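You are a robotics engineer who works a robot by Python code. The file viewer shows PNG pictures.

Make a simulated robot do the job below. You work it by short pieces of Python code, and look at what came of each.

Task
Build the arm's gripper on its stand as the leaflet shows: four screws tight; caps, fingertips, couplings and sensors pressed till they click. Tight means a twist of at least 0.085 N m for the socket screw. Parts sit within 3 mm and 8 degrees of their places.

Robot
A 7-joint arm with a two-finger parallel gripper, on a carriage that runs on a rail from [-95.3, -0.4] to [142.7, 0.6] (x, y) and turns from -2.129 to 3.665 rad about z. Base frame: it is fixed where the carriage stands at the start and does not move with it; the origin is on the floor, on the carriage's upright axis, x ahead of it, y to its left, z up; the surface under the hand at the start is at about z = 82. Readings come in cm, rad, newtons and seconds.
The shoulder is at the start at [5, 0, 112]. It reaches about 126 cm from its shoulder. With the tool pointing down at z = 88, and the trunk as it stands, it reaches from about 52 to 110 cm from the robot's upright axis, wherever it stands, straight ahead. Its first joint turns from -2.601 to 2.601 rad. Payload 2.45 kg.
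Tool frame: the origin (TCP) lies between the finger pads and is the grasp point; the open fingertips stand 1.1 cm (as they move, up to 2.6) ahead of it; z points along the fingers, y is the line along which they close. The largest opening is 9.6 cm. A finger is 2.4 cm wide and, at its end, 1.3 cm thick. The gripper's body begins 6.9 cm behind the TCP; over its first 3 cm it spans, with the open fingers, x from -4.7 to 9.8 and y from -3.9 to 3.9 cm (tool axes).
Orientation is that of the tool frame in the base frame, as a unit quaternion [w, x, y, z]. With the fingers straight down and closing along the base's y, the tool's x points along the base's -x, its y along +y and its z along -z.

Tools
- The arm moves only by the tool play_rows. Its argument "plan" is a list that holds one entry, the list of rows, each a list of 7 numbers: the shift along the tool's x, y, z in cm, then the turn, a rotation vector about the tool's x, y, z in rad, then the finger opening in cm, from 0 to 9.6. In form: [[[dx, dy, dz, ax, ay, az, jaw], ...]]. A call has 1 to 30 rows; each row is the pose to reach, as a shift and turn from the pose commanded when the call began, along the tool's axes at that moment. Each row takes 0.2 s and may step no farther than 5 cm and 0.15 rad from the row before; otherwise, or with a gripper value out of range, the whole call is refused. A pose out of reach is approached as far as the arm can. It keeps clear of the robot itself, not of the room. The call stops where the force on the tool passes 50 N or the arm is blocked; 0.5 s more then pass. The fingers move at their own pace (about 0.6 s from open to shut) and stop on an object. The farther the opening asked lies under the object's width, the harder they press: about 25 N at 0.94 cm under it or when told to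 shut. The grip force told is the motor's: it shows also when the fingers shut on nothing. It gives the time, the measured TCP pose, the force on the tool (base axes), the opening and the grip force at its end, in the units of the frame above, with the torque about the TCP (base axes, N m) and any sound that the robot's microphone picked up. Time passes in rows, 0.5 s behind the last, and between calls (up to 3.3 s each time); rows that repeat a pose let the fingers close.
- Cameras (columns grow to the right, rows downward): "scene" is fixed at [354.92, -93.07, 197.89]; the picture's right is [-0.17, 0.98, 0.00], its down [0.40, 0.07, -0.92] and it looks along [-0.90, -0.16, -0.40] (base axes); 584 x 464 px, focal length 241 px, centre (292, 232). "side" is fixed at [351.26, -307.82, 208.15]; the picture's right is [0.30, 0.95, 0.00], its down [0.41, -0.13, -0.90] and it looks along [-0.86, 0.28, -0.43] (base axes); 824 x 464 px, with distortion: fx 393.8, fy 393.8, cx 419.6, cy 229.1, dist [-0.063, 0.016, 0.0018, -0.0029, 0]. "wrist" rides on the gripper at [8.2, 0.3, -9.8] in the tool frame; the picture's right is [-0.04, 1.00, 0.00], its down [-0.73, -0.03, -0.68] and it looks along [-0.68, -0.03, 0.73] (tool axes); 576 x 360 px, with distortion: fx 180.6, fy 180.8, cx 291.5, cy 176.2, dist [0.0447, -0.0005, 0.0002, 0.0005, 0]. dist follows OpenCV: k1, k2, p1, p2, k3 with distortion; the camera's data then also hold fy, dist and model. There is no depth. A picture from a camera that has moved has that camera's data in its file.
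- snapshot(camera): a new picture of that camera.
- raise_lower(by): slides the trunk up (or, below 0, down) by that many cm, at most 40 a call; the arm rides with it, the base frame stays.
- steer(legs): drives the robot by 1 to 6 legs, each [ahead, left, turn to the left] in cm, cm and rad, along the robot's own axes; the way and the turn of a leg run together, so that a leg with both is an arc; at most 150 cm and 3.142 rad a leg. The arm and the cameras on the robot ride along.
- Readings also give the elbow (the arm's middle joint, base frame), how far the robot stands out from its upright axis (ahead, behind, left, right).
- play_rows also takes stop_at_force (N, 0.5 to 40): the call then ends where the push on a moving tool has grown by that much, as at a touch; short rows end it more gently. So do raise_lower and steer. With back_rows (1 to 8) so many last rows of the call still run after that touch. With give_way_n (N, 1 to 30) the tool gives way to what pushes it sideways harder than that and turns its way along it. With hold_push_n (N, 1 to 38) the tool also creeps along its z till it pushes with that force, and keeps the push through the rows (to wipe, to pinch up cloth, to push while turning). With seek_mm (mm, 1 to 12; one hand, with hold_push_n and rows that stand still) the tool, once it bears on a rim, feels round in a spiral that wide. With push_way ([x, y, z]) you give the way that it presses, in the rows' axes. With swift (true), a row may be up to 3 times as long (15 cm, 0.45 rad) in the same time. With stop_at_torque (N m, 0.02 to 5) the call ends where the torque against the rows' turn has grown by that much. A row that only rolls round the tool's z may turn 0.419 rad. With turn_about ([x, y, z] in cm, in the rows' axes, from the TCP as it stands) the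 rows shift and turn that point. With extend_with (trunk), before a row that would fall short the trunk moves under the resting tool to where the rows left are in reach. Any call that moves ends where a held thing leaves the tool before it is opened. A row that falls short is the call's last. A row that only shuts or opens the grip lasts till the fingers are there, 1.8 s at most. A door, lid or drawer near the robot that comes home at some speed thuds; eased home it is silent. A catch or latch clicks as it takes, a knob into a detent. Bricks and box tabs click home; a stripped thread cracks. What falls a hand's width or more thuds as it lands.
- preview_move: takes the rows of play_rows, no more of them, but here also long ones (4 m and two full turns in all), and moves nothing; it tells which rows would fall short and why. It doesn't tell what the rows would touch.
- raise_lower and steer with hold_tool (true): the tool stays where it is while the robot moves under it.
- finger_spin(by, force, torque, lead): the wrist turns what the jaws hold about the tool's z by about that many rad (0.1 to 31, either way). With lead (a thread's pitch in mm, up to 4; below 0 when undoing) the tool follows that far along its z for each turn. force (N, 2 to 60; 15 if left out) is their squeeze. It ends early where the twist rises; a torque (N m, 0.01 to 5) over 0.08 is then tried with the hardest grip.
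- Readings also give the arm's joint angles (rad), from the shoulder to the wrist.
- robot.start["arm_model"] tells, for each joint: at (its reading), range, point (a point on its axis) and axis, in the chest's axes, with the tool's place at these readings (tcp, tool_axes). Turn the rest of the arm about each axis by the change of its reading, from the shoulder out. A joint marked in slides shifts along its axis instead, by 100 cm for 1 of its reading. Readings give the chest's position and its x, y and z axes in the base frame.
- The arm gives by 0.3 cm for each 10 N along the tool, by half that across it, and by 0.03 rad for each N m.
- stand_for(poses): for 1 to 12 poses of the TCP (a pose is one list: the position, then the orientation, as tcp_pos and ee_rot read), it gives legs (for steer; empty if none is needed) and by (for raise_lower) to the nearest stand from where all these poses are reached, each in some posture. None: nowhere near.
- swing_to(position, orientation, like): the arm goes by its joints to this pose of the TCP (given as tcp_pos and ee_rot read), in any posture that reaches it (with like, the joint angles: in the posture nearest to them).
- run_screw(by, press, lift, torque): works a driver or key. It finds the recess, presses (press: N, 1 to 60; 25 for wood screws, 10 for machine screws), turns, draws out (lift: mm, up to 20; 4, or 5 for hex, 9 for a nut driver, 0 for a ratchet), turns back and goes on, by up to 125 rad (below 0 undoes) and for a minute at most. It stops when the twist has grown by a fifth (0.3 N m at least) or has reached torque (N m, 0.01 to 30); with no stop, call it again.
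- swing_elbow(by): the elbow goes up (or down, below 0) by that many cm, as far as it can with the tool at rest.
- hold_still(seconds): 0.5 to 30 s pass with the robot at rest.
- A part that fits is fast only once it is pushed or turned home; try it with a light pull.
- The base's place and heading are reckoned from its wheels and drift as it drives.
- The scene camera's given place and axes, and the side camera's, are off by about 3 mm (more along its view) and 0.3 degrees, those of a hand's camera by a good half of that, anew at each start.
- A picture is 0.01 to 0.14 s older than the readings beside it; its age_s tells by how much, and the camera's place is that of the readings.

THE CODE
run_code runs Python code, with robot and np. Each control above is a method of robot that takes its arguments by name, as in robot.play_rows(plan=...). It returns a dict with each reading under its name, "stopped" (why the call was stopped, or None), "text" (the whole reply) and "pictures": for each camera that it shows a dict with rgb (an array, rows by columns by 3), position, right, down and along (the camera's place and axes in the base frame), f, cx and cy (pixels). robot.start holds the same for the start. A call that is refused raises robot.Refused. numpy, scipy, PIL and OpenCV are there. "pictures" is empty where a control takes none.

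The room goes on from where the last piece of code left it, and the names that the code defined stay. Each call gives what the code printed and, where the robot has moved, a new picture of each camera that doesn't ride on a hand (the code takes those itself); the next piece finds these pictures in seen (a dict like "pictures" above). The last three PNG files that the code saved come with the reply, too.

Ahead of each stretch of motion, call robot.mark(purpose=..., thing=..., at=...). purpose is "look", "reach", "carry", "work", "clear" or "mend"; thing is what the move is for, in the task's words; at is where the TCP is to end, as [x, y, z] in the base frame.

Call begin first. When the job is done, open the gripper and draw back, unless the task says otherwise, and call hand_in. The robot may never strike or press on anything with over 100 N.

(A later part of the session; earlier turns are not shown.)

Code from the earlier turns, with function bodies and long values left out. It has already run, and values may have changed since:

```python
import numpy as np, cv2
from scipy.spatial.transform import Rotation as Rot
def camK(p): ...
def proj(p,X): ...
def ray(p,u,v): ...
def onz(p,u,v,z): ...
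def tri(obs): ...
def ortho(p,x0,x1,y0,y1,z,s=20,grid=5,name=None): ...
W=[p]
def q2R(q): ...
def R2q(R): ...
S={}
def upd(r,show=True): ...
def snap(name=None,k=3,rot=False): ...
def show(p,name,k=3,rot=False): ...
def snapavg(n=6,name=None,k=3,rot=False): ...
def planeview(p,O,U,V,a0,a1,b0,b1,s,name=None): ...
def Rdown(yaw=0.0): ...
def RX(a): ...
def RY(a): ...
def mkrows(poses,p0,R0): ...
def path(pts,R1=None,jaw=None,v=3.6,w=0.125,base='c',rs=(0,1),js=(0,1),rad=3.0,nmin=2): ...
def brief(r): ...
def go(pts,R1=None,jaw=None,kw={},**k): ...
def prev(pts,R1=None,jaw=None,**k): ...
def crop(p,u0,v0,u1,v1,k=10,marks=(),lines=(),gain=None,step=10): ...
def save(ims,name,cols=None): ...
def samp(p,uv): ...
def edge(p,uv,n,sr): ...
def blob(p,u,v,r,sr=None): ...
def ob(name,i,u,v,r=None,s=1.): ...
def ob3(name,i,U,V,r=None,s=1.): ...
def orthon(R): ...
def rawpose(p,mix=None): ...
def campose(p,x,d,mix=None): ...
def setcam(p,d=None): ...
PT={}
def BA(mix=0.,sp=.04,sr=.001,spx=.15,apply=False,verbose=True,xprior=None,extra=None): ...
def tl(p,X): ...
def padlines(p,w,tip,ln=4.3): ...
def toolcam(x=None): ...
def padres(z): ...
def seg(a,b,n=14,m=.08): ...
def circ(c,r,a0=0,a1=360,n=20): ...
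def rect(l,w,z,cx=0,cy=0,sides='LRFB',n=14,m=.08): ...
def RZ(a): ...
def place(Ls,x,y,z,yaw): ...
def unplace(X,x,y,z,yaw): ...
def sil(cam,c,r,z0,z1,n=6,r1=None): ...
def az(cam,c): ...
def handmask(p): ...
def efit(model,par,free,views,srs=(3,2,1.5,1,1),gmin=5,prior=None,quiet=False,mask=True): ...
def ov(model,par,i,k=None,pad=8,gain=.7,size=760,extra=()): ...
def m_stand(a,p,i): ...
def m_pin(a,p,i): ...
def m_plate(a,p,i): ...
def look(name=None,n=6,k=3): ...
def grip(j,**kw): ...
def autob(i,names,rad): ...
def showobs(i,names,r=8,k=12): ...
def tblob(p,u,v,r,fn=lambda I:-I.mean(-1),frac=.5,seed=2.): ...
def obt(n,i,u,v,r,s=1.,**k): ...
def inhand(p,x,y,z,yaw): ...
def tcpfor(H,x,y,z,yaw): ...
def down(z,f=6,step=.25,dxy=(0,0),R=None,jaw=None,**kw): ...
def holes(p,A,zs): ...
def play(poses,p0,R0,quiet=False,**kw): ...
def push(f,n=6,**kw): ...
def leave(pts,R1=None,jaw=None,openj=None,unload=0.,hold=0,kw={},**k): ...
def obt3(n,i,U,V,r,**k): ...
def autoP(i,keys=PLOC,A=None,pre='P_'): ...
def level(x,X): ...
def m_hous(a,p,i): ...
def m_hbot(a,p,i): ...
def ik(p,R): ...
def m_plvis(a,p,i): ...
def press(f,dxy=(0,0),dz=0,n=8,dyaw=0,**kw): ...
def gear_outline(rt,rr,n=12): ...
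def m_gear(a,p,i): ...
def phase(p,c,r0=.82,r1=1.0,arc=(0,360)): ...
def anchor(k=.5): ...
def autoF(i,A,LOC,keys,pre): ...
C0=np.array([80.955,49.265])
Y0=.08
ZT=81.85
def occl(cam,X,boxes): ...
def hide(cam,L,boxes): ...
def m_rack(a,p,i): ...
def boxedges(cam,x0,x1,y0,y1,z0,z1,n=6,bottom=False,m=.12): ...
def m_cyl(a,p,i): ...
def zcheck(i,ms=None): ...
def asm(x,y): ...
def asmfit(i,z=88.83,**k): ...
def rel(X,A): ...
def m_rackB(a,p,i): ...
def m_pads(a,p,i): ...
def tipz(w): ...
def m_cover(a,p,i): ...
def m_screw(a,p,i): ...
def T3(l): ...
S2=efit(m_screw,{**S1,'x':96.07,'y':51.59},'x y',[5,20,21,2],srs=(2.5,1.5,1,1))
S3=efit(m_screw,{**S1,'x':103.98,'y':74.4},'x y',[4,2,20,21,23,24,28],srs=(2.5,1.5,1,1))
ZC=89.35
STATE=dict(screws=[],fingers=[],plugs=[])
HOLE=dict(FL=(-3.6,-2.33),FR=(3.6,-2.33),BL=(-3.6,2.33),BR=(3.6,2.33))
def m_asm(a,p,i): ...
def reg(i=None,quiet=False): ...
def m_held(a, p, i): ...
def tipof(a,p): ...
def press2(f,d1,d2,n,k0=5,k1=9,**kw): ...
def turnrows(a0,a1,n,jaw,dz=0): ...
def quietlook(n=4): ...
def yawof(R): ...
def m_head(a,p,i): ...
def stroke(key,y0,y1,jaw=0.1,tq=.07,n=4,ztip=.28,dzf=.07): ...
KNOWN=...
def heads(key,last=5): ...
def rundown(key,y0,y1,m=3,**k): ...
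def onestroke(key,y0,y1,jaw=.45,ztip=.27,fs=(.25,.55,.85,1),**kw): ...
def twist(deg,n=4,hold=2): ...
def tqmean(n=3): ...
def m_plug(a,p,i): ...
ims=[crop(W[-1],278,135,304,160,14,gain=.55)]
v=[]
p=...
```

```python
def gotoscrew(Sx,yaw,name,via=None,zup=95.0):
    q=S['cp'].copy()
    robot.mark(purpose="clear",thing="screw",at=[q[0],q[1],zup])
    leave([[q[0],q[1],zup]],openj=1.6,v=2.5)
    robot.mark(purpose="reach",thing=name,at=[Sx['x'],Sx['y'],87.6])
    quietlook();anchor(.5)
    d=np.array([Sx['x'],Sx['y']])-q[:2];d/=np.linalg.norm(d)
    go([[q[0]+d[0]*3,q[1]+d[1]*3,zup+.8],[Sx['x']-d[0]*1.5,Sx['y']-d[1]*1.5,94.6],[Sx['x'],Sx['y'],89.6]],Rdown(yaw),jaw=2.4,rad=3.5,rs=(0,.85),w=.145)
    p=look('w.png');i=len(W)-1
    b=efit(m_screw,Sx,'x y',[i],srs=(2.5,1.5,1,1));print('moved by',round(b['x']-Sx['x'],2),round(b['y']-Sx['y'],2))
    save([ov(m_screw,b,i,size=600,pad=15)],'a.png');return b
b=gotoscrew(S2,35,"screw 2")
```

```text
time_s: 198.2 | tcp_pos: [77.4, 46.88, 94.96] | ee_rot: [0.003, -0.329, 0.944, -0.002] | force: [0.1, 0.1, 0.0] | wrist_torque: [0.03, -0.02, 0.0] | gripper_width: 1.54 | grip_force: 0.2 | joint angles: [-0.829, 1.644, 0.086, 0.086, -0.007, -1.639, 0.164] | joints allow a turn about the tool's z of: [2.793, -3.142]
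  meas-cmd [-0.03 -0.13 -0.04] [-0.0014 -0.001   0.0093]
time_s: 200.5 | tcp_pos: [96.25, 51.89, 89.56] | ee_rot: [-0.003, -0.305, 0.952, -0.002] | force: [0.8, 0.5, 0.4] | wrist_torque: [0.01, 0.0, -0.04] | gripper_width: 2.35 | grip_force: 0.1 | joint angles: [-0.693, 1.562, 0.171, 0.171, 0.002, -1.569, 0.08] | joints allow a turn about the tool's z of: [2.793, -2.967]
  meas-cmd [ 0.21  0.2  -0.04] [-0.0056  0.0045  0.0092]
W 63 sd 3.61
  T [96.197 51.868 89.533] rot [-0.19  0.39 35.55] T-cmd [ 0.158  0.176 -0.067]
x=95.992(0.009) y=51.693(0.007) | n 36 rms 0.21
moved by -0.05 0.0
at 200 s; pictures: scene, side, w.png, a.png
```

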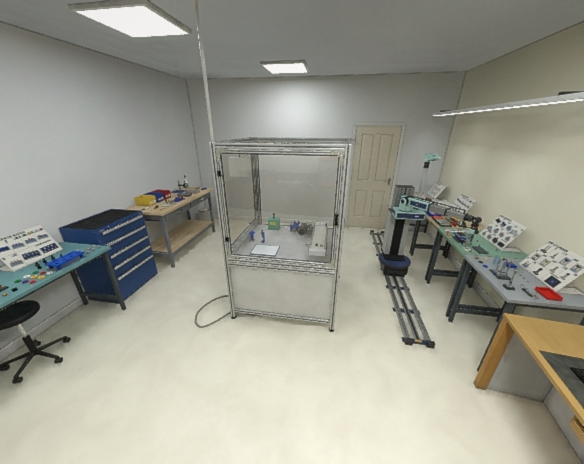

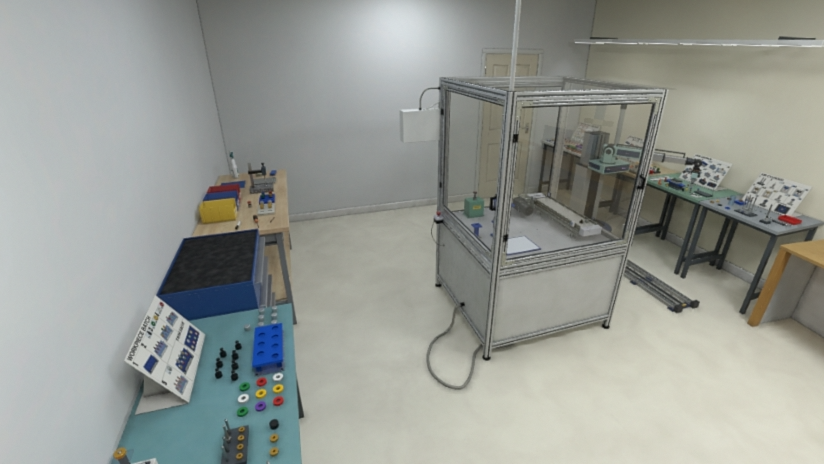

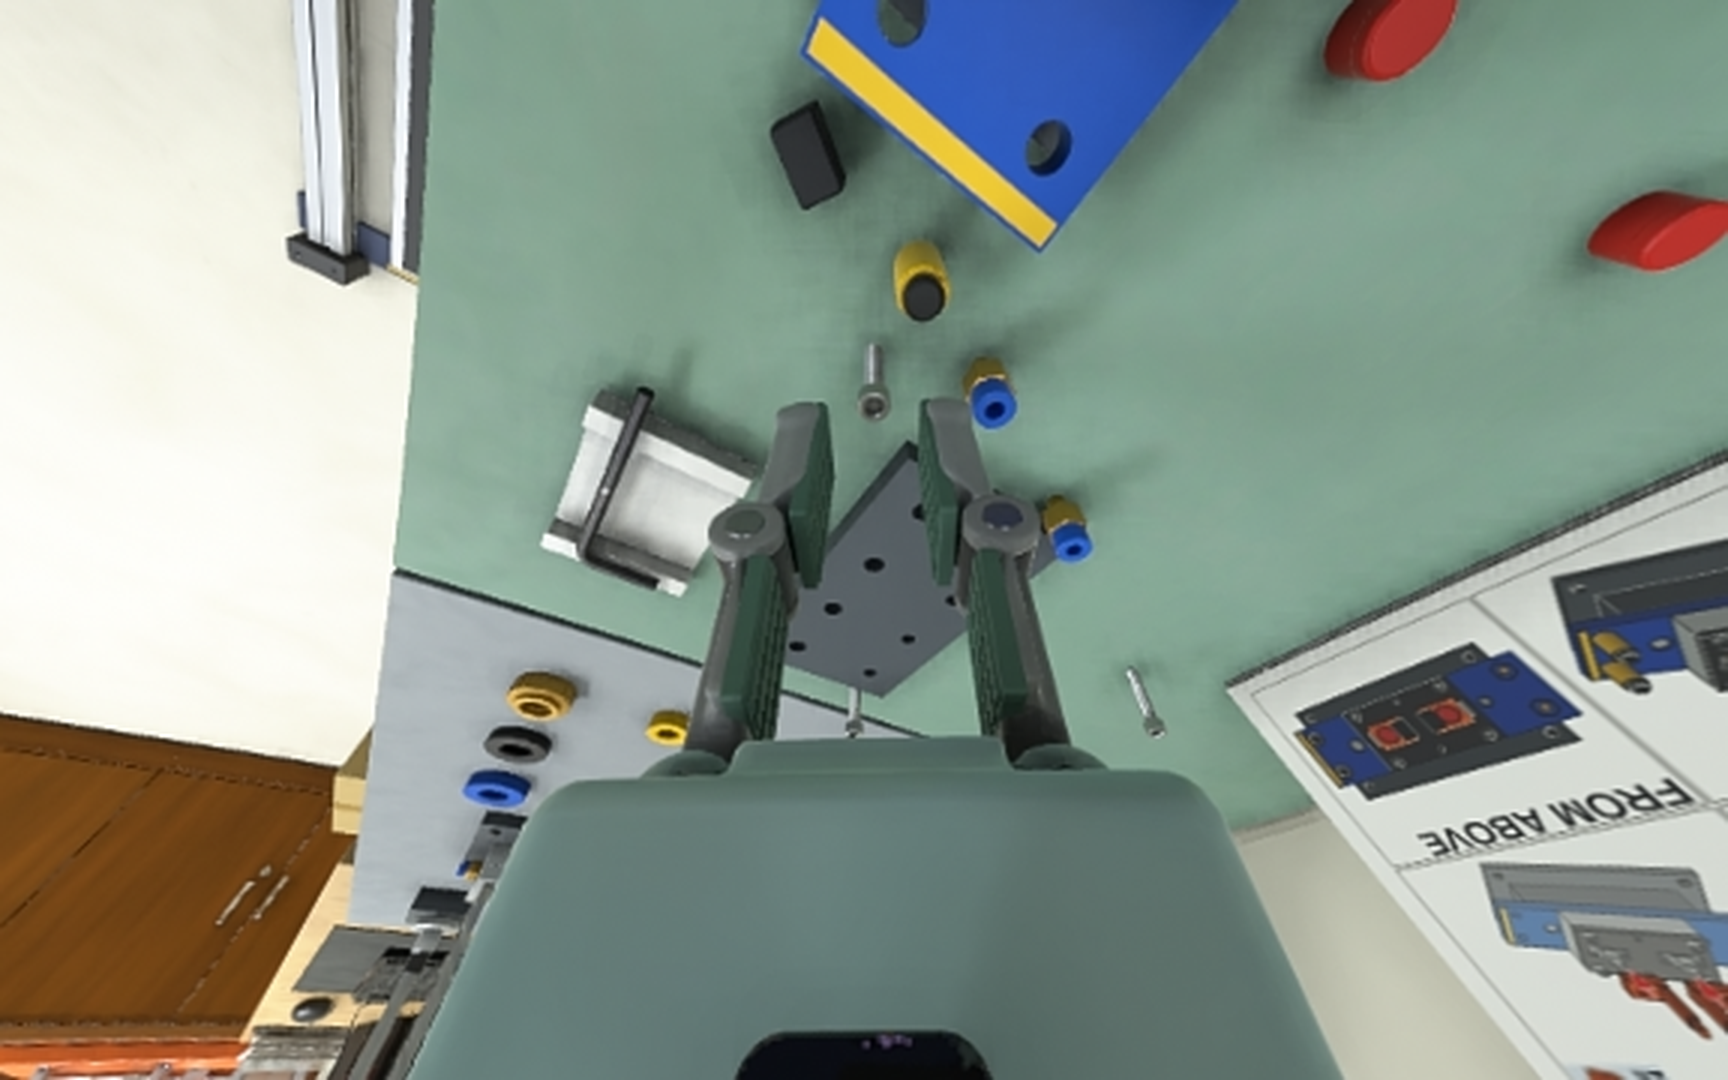

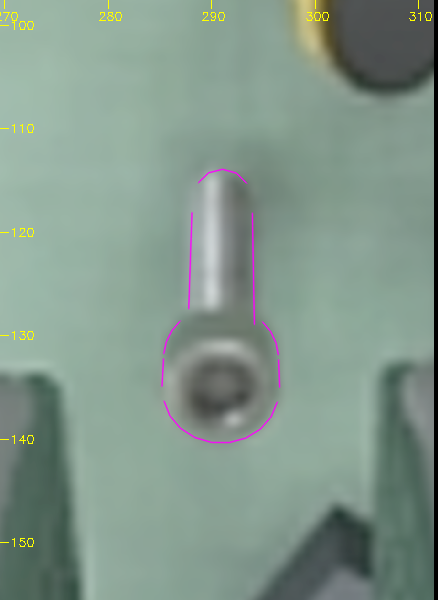

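```python
def m_map(a,p,i):
    L=m_asm(a,p,i);off=np.array([a['x']-C0[0],a['y']-C0[1],a['z']-ZC])
    if np.linalg.norm(p['T'][:2]-[105,59])<16: L+=[circ(PT['rk%d'%k]+off,.33,n=12) for k in range(1,9)]
    return L
def reg(i=None,quiet=False):
    i=len(W)-1 if i is None else i;p=W[i]
    A=efit(m_map,dict(x=C0[0],y=C0[1],z=ZC,yaw=Y0),'x y z yaw',[i],srs=(2.5,1.5,1,1),prior=dict(x=.08,y=.08,z=.06,yaw=.06),quiet=quiet)
    d=p['d'].copy();d[:3]+=np.array([C0[0],C0[1],ZC])-[A['x'],A['y'],A['z']];setcam(p,d)
    if i==len(W)-1: S['p']=p['T'].copy()
    return p
def pickscrew(Sx):
    reg();i=len(W)-1;b=efit(m_screw,Sx,'x y',[i],srs=(2,1.5,1,1));anchor(.5)
    go([[b['x'],b['y'],88.5],[b['x'],b['y'],87.58]],Rdown(yawof(S['R'])),jaw=1.9,v=1.0,base='m')
    p=quietlook(6);i=len(W)-1
    b2=efit(m_screw,b,'x y',[i],srs=(2,1.5,1,1),mask=False);ht=p['TR'].T@(np.array([b2['x'],b2['y'],ZT+3.78])-p['T']);print('head in tool',ht.round(3))
    im=ov(m_screw,b2,i,size=600,pad=15)
    if abs(ht[1])>.14:
        go([S['p']+p['TR']@[0,ht[1]*.8,0]],base='m');p=quietlook(6);i=len(W)-1
        b2=efit(m_screw,b,'x y',[i],srs=(2,1.5,1,1),mask=False);ht=p['TR'].T@(np.array([b2['x'],b2['y'],ZT+3.78])-p['T']);print('head in tool',ht.round(3))
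    grip(0.);p=quietlook(6);i=len(W)-1
    Hs=dict(x=ht[0],y=0,zt=p['T'][2]-ZT-3.78,ex=0,ey=ht[1],shank=1)
    Hs=efit(m_tip,Hs,'ex ey',[i],srs=(1.5,1,1),mask=False,prior=dict(ex=.06,ey=.06))
    save([im,ov(m_held,Hs,i,size=600,pad=15)],'a.png');return Hs
def m_tip(a,p,i): return m_held(a,p,i)[:3]
Hs=pickscrew(S2);print(Hs)
```

```text
x=81.048(0.004) y=49.408(0.008) z=89.190(0.011) yaw=0.196(0.048) | n 84 rms 0.28
x=95.969(0.009) y=51.599(0.006) | n 37 rms 0.19
time_s: 201.7 | tcp_pos: [96.01, 51.72, 87.63] | ee_rot: [0.002, -0.305, 0.952, 0.003] | force: [0.4, 0.1, -0.2] | wrist_torque: [-0.01, -0.01, -0.02] | gripper_width: 1.95 | grip_force: 0.1 | joint angles: [-0.693, 1.536, 0.169, 0.169, 0.003, -1.529, 0.08] | joints allow a turn about the tool's z of: [2.793, -2.967]
  meas-cmd [0.07 0.13 0.1 ] [0.0044 0.0007 0.0044]
x=95.961(0.010) y=51.569(0.008) | n 41 rms 0.24
head in tool [-0.041 -0.026  2.038]
time_s: 202.5 | tcp_pos: [96.02, 51.73, 87.6] | ee_rot: [0.002, -0.305, 0.952, 0.003] | force: [0.0, 0.6, 0.6] | mean force: [0.03, 0.04, 0.17] | wrist_torque: [0.03, 0.01, 0.01] | gripper_width: 1.0 | grip_force: 25.0 | joint angles: [-0.693, 1.536, 0.169, 0.169, 0.003, -1.529, 0.08] | joints allow a turn about the tool's z of: [2.793, -2.967]
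  meas-cmd [0.08 0.14 0.07] [0.0044 0.0007 0.0044]
ex=0.026(0.014) ey=-0.078(0.009) | n 19 rms 0.14
{'x': np.float64(-0.04125231989938583), 'y': 0, 'zt': np.float64(1.9746123860585967), 'ex': np.float64(0.026093414573335506), 'ey': np.float64(-0.07805848362333363), 'shank': 1}
at 203 s; pictures: scene, side, a.png
```

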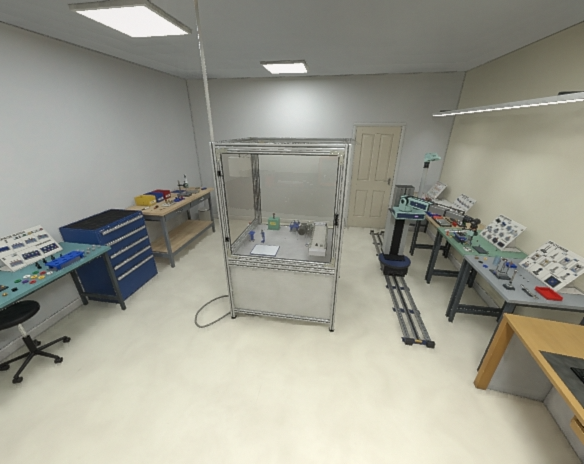

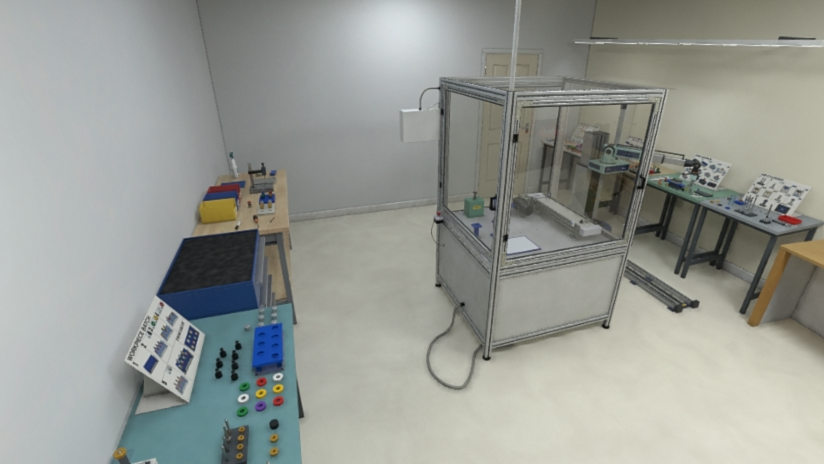

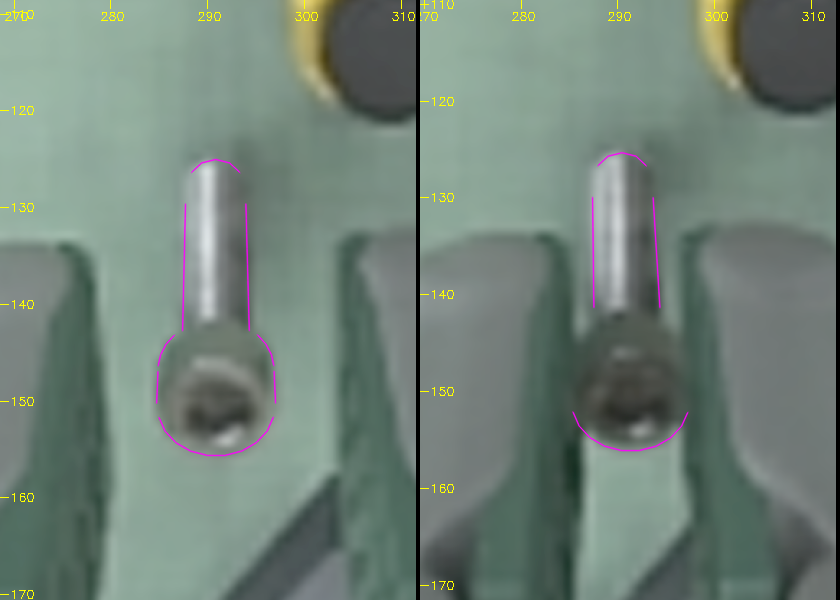

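```python
def carryscrew(Hs,key,yaw,name):
    h=asm(*HOLE[key]);R=Rdown(yaw);t=np.array([*h,ZC+.4])-R@[Hs['x']+Hs['ex'],Hs['y']+Hs['ey'],Hs['zt']+3.78];anchor(.4)
    robot.mark(purpose="carry",thing=name,at=[t[0],t[1],92.6]);q=S['cp'];d=t[:2]-q[:2];L=np.linalg.norm(d);d/=L
    go([[q[0],q[1],92+max(0,(16-L)*.5)],[t[0]-d[0]*3,t[1]-d[1]*3,97.8],[t[0],t[1],97.3],t],R,rs=(.15,.9),rad=2.5,w=.148,v=3)
    p=look('w.png');i=len(W)-1;reg()
    Hb=efit(m_tip,Hs,'ex ey',[i],srs=(1.5,1,1),mask=False,prior=dict(ex=.04,ey=.04))
    e=(tipof(Hb,p)+tipof(Hs,p))/2-[*h,ZC];print('tip - hole',tipof(Hb,p)-[*h,ZC],tipof(Hs,p)-[*h,ZC])
    save([ov(m_held,Hb,i,size=800,pad=22,extra=[circ([*h,ZC],.315)])],'a.png');return e,Hb
Hs['zt']=2.0
e,Hb=carryscrew(Hs,'BR',103,"screw 2")
```

```text
time_s: 205.8 | tcp_pos: [84.43, 51.73, 95.28] | ee_rot: [0.0, 0.782, -0.623, 0.001] | force: [-0.9, -0.2, -0.5] | wrist_torque: [0.0, -0.03, -0.01] | gripper_width: 1.0 | grip_force: 25.2 | joint angles: [-0.799, 1.641, 0.129, 0.127, -0.002, -1.639, -0.988] | joints allow a turn about the tool's z of: [4.014, -1.92]
  meas-cmd [-0.05  0.16 -0.25] [-0.0012 -0.0016 -0.0015]
W 66 sd 1.23
  T [84.541 51.644 95.254] rot [ -0.21  -0.02 102.89] T-cmd [ 0.062  0.077 -0.276]
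x=81.042(0.004) y=49.254(0.004) z=89.258(0.008) yaw=0.244(0.024) | n 163 rms 0.25
ex=0.020(0.015) ey=-0.066(0.014) | n 14 rms 0.35
tip - hole [-0.02370728  0.08096048  0.21540542] [-0.01008909  0.07738821  0.21544769]
at 206 s; pictures: scene, side, w.png, a.png
```

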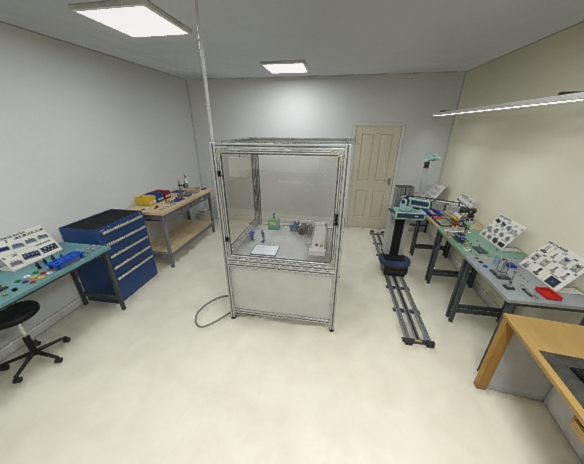

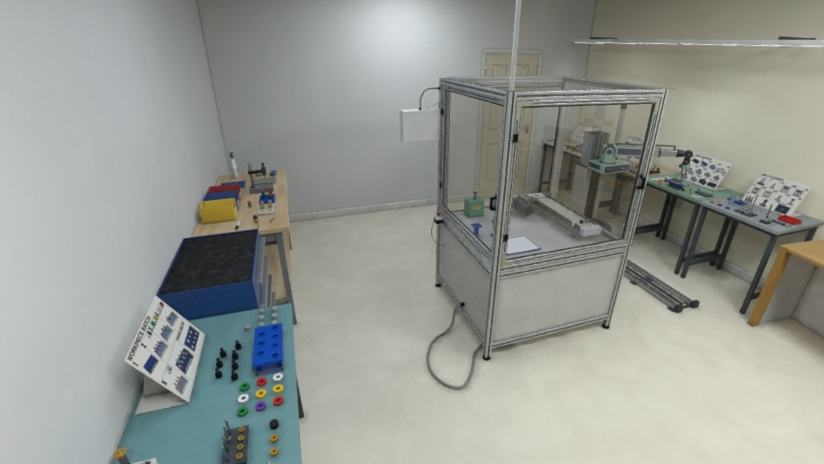

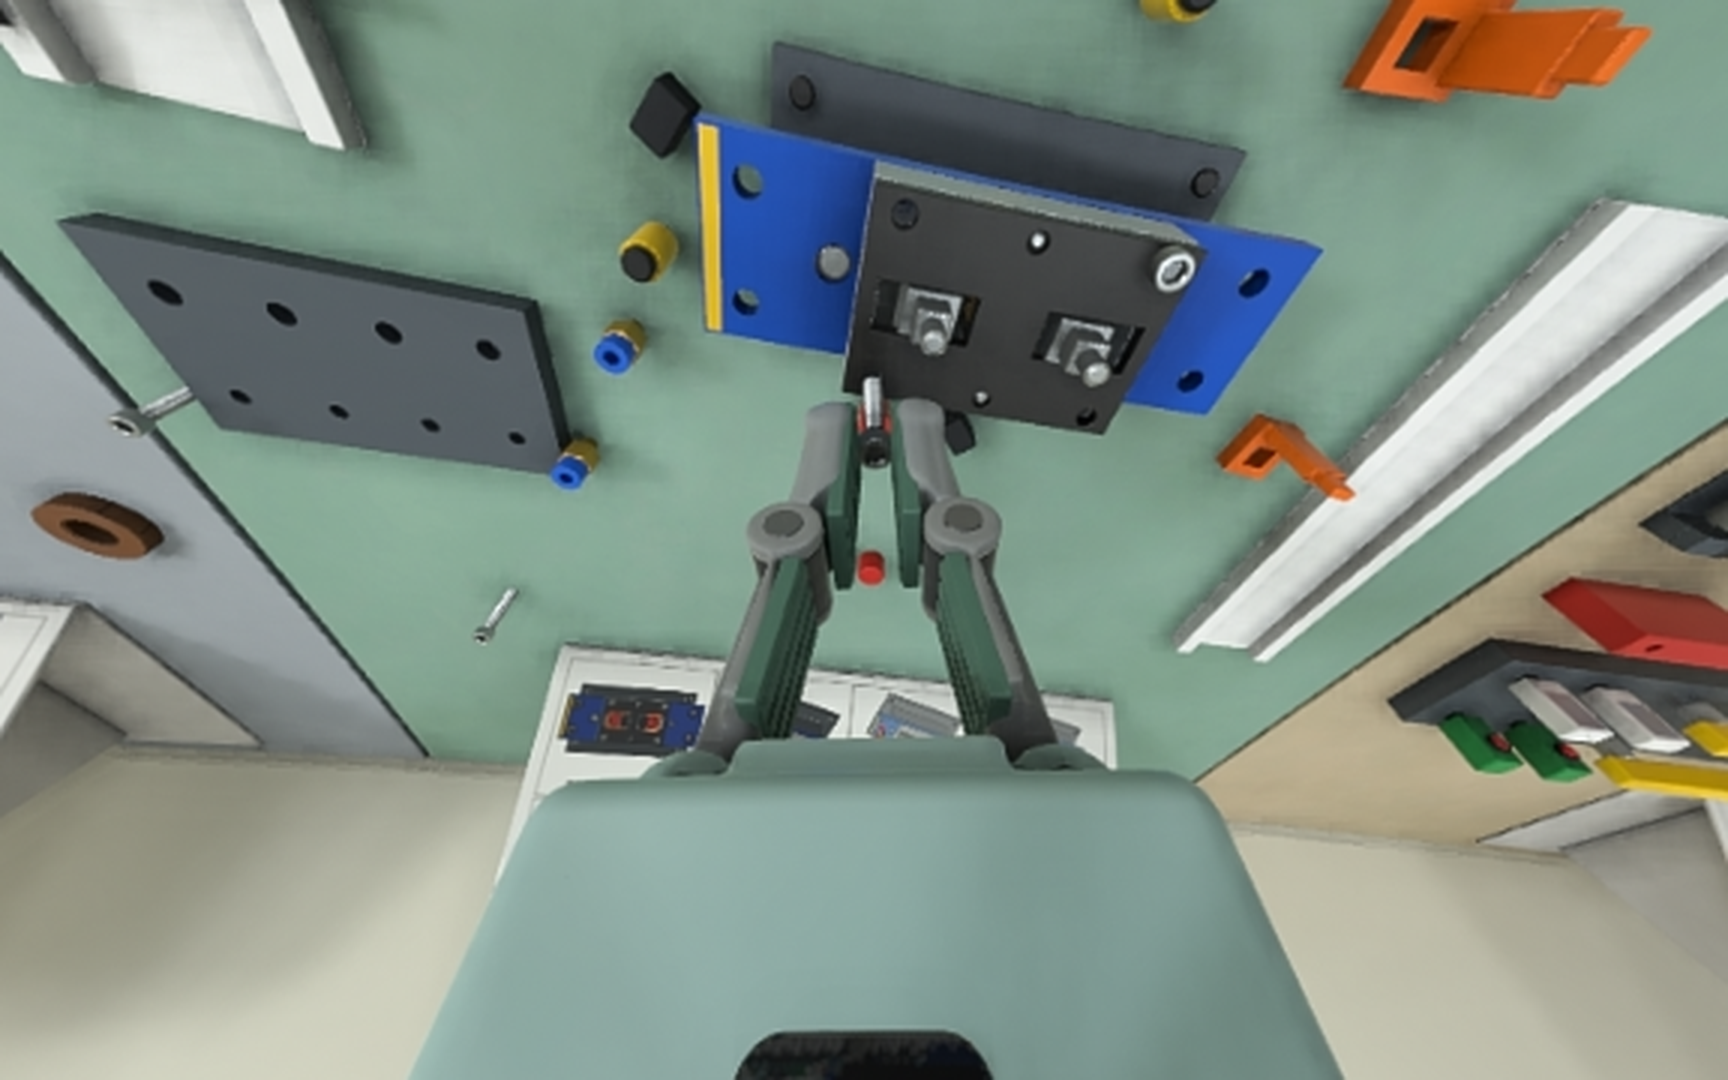

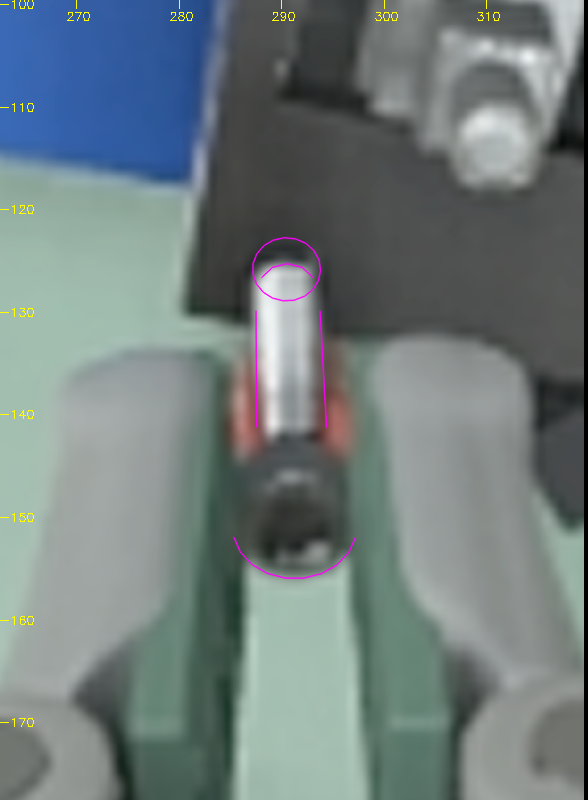

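```python
def m_posts(a,p,i):
    out=[]
    for sx in(-1,1):
        c=asm(a['l'] if sx<0 else a['r'],0);cam=np.array(p['position'])-[*c,0];A=az(cam,[0,0])
        L=boxedges(cam,-.485,.485,-.485,.485,ZC+.1,ZC+1.06)+sil(cam,[0,0],.37,ZC+1.2,ZC+2.0,5)+boxedges(cam,-.79,.79,-.63,.63,ZC,ZC+.1)
        L=hide(cam,L,[(-.485,.485,-.485,.485,ZC,ZC+1.06),(-.33,.33,-.33,.33,ZC+1.06,ZC+2.1)]);out+=[l+[*c,0] for l in L]
    return out
i=len(W)-1;PO=efit(m_posts,dict(l=-2.5,r=2.5),'l r',[i],srs=(2,1,1))
hh=asm(*HOLE['FL']);efit(m_head,dict(x=hh[0],y=hh[1],g=0),'g',[i],srs=(1.5,1,1))
def insertscrew(key,e,Hb,name,y0,y1):
    h=asm(*HOLE[key]);d2=(S['R']@[Hb['ex'],Hb['ey'],0])[:2]*.8
    n=int(np.ceil((e[2]+2.6)/.16))+1
    r=press2(5,-e[:2],d2,n)
    p=quietlook();dep=(tl(p,[0,0,Hb['zt']+3.78])-[*h,ZC]);print('tip - hole',dep.round(2))
    return dep,r
dep,r=insertscrew('BR',e,Hb,'screw 2',103,27)
```

```text
l=-2.550(0.008) r=2.488(0.009) | n 54 rms 0.34
g=0.050(0.011) | n 31 rms 0.23
time_s: 209.8 | tcp_pos: [84.48, 51.73, 92.43] | ee_rot: [-0.001, 0.781, -0.624, 0.002] | force: [0.8, 0.6, 2.9] | mean force: [0.11, -0.06, -0.03] | wrist_torque: [0.02, -0.02, 0.02] | gripper_width: 1.0 | grip_force: 25.1 | joint angles: [-0.798, 1.6, 0.127, 0.127, -0.002, -1.599, -0.99] | joints allow a turn about the tool's z of: [4.014, -1.92]
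  meas-cmd [-0.07  0.25  0.15] [-0.0009 -0.0044 -0.0043]
tip - hole [ 0.01  0.01 -2.65]
at 210 s; pictures: scene, side
```

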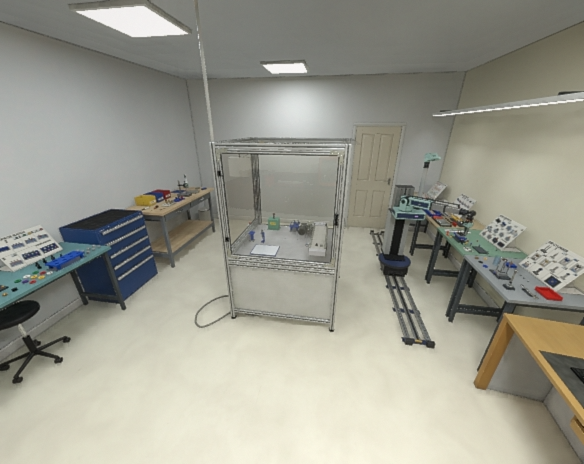

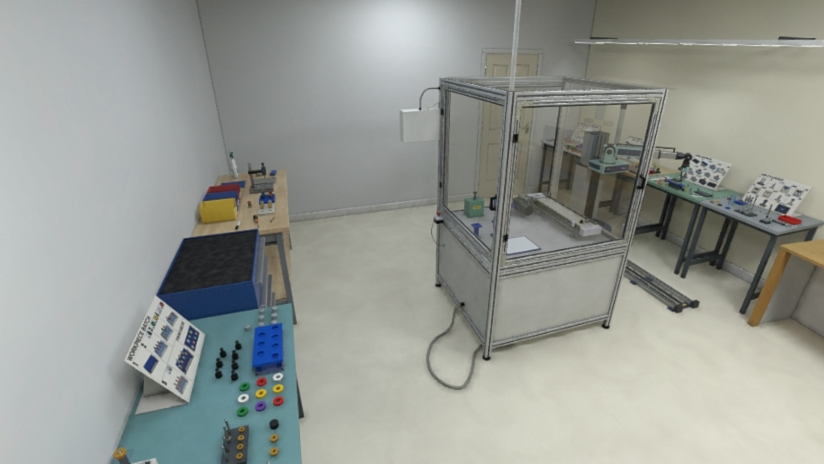

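```python
def startscrew(key,name,y0,y1):
    h=asm(*HOLE[key]);robot.mark(purpose="work",thing=name,at=[h[0],h[1],92.2])
    S['cp'][2]=S['p'][2]-.1
    r=play(turnrows(0,y1-y0,5,0.),S['cp'],S['cR'],hold_push_n=4,quiet=True);print(r['force'],r['wrist_torque'],r['stopped'])
    STATE['screws'].append(key);p=quietlook();S['cp']=S['p']-[0,0,.12];S['cR']=Rot.from_rotvec(.6*Rot.from_matrix(S['R']@S['cR'].T).as_rotvec()).as_matrix()@S['cR']
    print('off',(p['T']-[*h,ZC+2.56]).round(2),'yaw',round(yawof(S['R']),1))
    rundown(key,y0,y1,2)
    for k in range(2): rundown(key,y0,y1,3)
    heads(key)
startscrew('BR','screw 2',103,27)
```

```text
[2.8, -0.1, 5.1] [-0.04, -0.02, 0.0] None
off [-0.02 -0.04  0.51] yaw 27.3
2 W 69 gap 0.47 off [0.03 0.05 0.3 ] yaw 103 t 219.5 []
5 W 70 gap 0.39 off [-0.04 -0.05  0.31] yaw 103 t 228.1 []
8 W 71 gap 0.41 off [-0.   -0.01  0.32] yaw 103 t 237.4 []
at 237 s; pictures: scene, side, a.png
```

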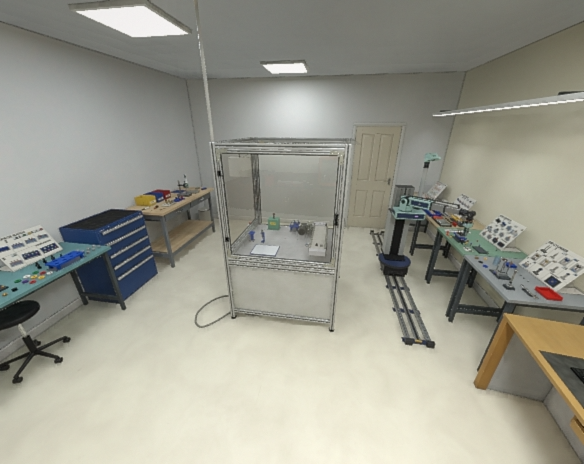

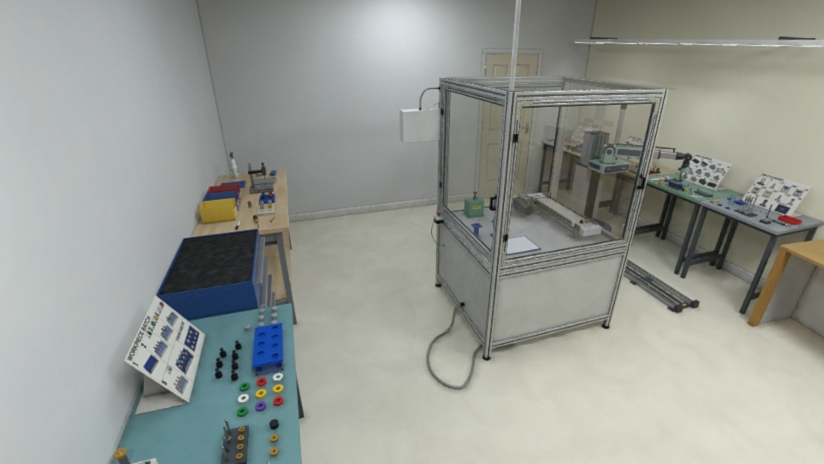

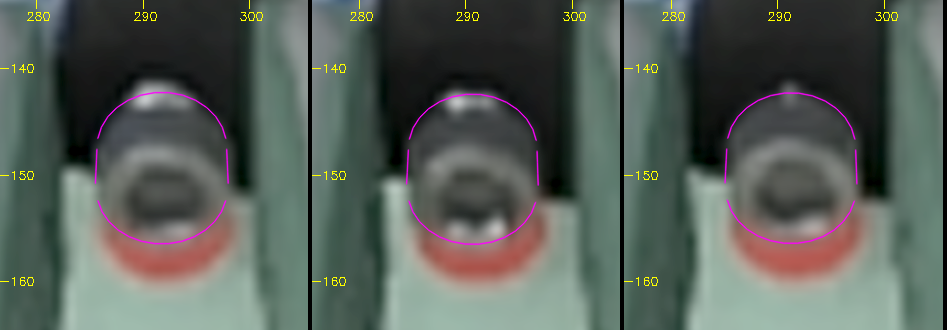

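```python
def finish(key,y0,y1,maxn=8):
    for k in range(maxn):
        r=onestroke(key,y0,y1,jaw=0.,ztip=.24,fs=np.arange(1,9)/8,stop_at_torque=.13)
        if r['stopped']: return True
    return False
for k in range(5): rundown('BR',103,27,3)
ok=finish('BR',103,27);print(ok)
heads('BR')
```

```text
11 W 72 gap 0.34 off [-0.01 -0.02  0.29] yaw 103 t 246.2 []
14 W 73 gap 0.28 off [ 0.01 -0.    0.29] yaw 103 t 255.0 []
17 W 74 gap 0.27 off [ 0.04 -0.07  0.3 ] yaw 103 t 263.9 []
20 W 75 gap 0.18 off [0.06 0.09 0.35] yaw 103 t 272.5 []
23 W 76 gap 0.15 off [-0.09 -0.02  0.29] yaw 103 t 281.4 []
24 yaw 26.8 F [1.3, 0.5, 2.9] Tq [-0.02, 0.01, 0.0] w 0.88 25.2 t 284.0  []
   gap 0.15 off [0.02 0.13 0.29]
25 yaw 31.3 F [0.0, 0.8, -0.3] Tq [0.03, -0.02, -0.09] w 0.88 24.9 t 288.8 stopped in row 9: the torque grew by the amount asked; the commanded pose is now the measured one []
True
at 289 s; pictures: scene, side, a.png
```

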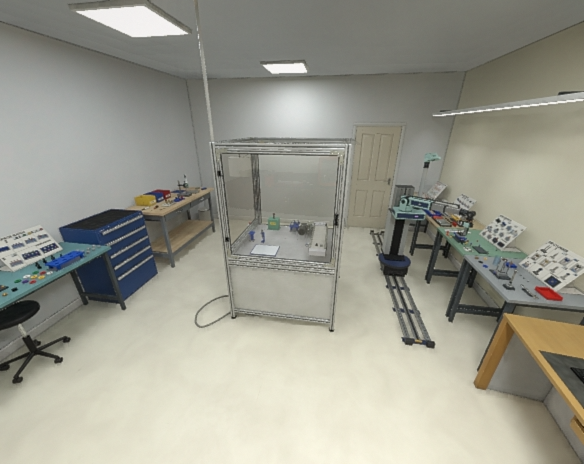

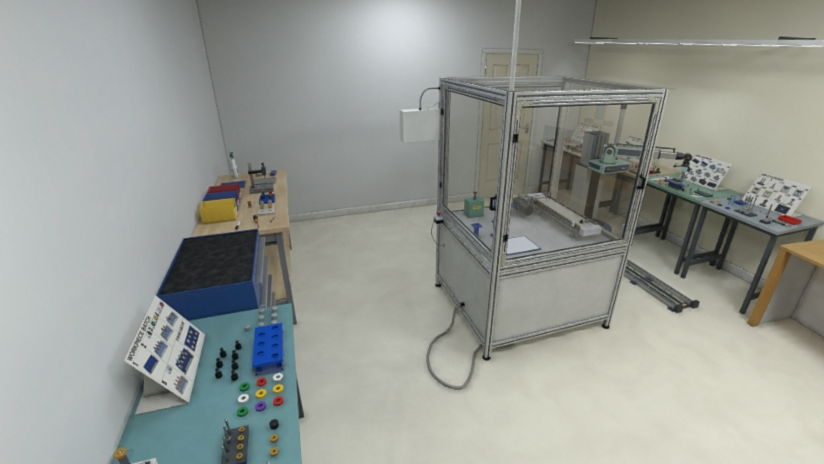

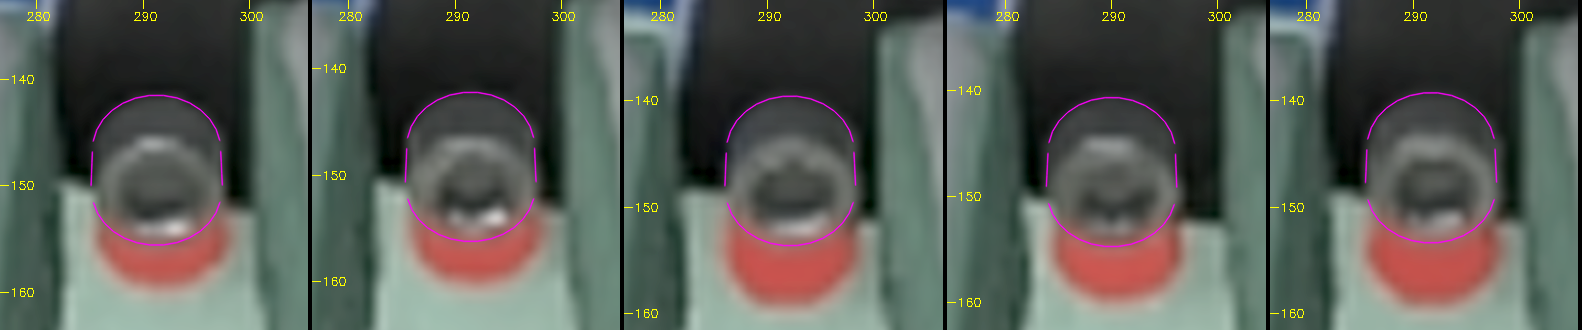

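```python
def final(key,y0):
    r=onestroke(key,y0,y0-13,jaw=0.,ztip=.2,fs=(.5,1))
    v=[r['wrist_torque'][2]]
    for k in range(2): v.append(twist(11,2,0)['wrist_torque'][2])
    print('twists',v);return v
final('BR',85)
```

```text
gap 0.10 off [-0.21  0.12  0.28]
26 yaw 73.0 F [2.1, 1.7, 5.8] Tq [0.03, -0.04, 0.16] w 0.98 24.3 t 292.6  []
yaw 61.8 F [0.0, -0.8, 7.5] Tq [-0.02, 0.01, 0.07] w 0.99 25.6  []
yaw 50.8 F [0.0, -0.5, 5.6] Tq [0.03, 0.01, 0.08] w 0.99 24.4  []
twists [0.16, 0.07, 0.08]
at 294 s; pictures: scene, side
```

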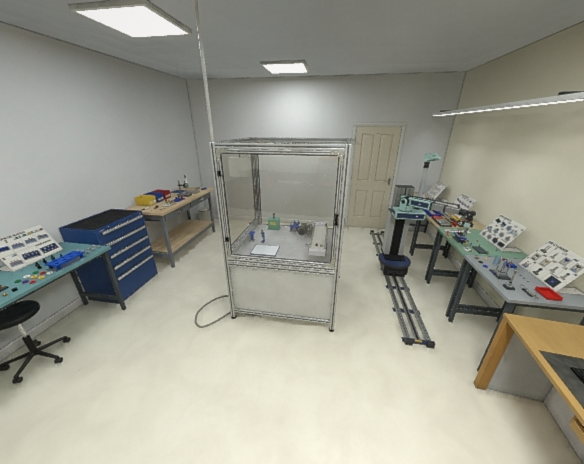

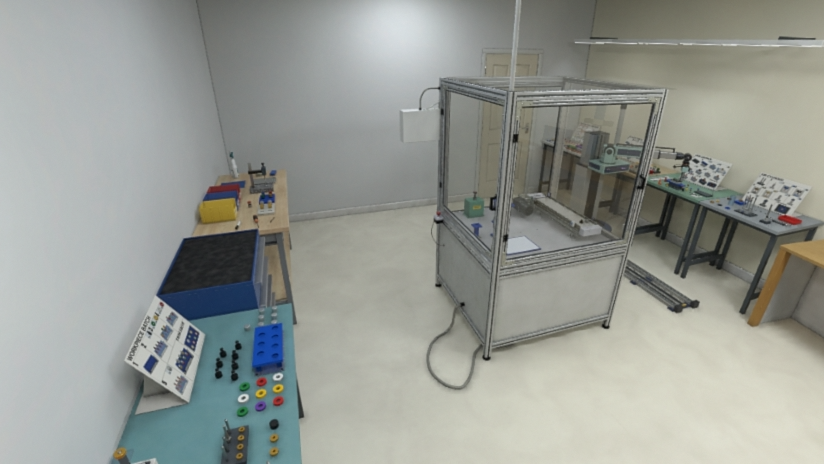

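```python
b=gotoscrew(S3,90,"screw 3")
```

```text
time_s: 296.1 | tcp_pos: [84.58, 51.58, 94.83] | ee_rot: [0.002, -0.426, 0.905, 0.0] | force: [-0.4, 0.4, 0.1] | wrist_torque: [-0.01, 0.02, 0.01] | gripper_width: 1.6 | grip_force: 0.0 | joint angles: [-0.796, 1.635, 0.127, 0.127, -0.003, -1.63, -0.075] | joints allow a turn about the tool's z of: [2.967, -2.793]
  meas-cmd [ 0.04  0.03 -0.17] [ 0.     -0.0048  0.0072]
time_s: 299.4 | tcp_pos: [104.01, 74.61, 89.38] | ee_rot: [0.001, 0.707, -0.707, 0.002] | force: [0.4, 0.1, -0.3] | wrist_torque: [-0.01, 0.0, 0.01] | gripper_width: 2.37 | grip_force: 0.0 | joint angles: [-0.817, 1.562, 0.278, 0.278, -0.003, -1.564, -0.747] | joints allow a turn about the tool's z of: [3.665, -2.269]
  meas-cmd [-0.05  0.1  -0.22] [-0.0042 -0.0014  0.    ]
W 80 sd 3.39
  T [104.008  74.527  89.387] rot [-0.29  0.11 89.99] T-cmd [-0.054  0.021 -0.213]
x=104.057(0.007) y=74.328(0.016) | n 22 rms 0.29
moved by -0.0 -0.18
at 299 s; pictures: scene, side, w.png, a.png
```

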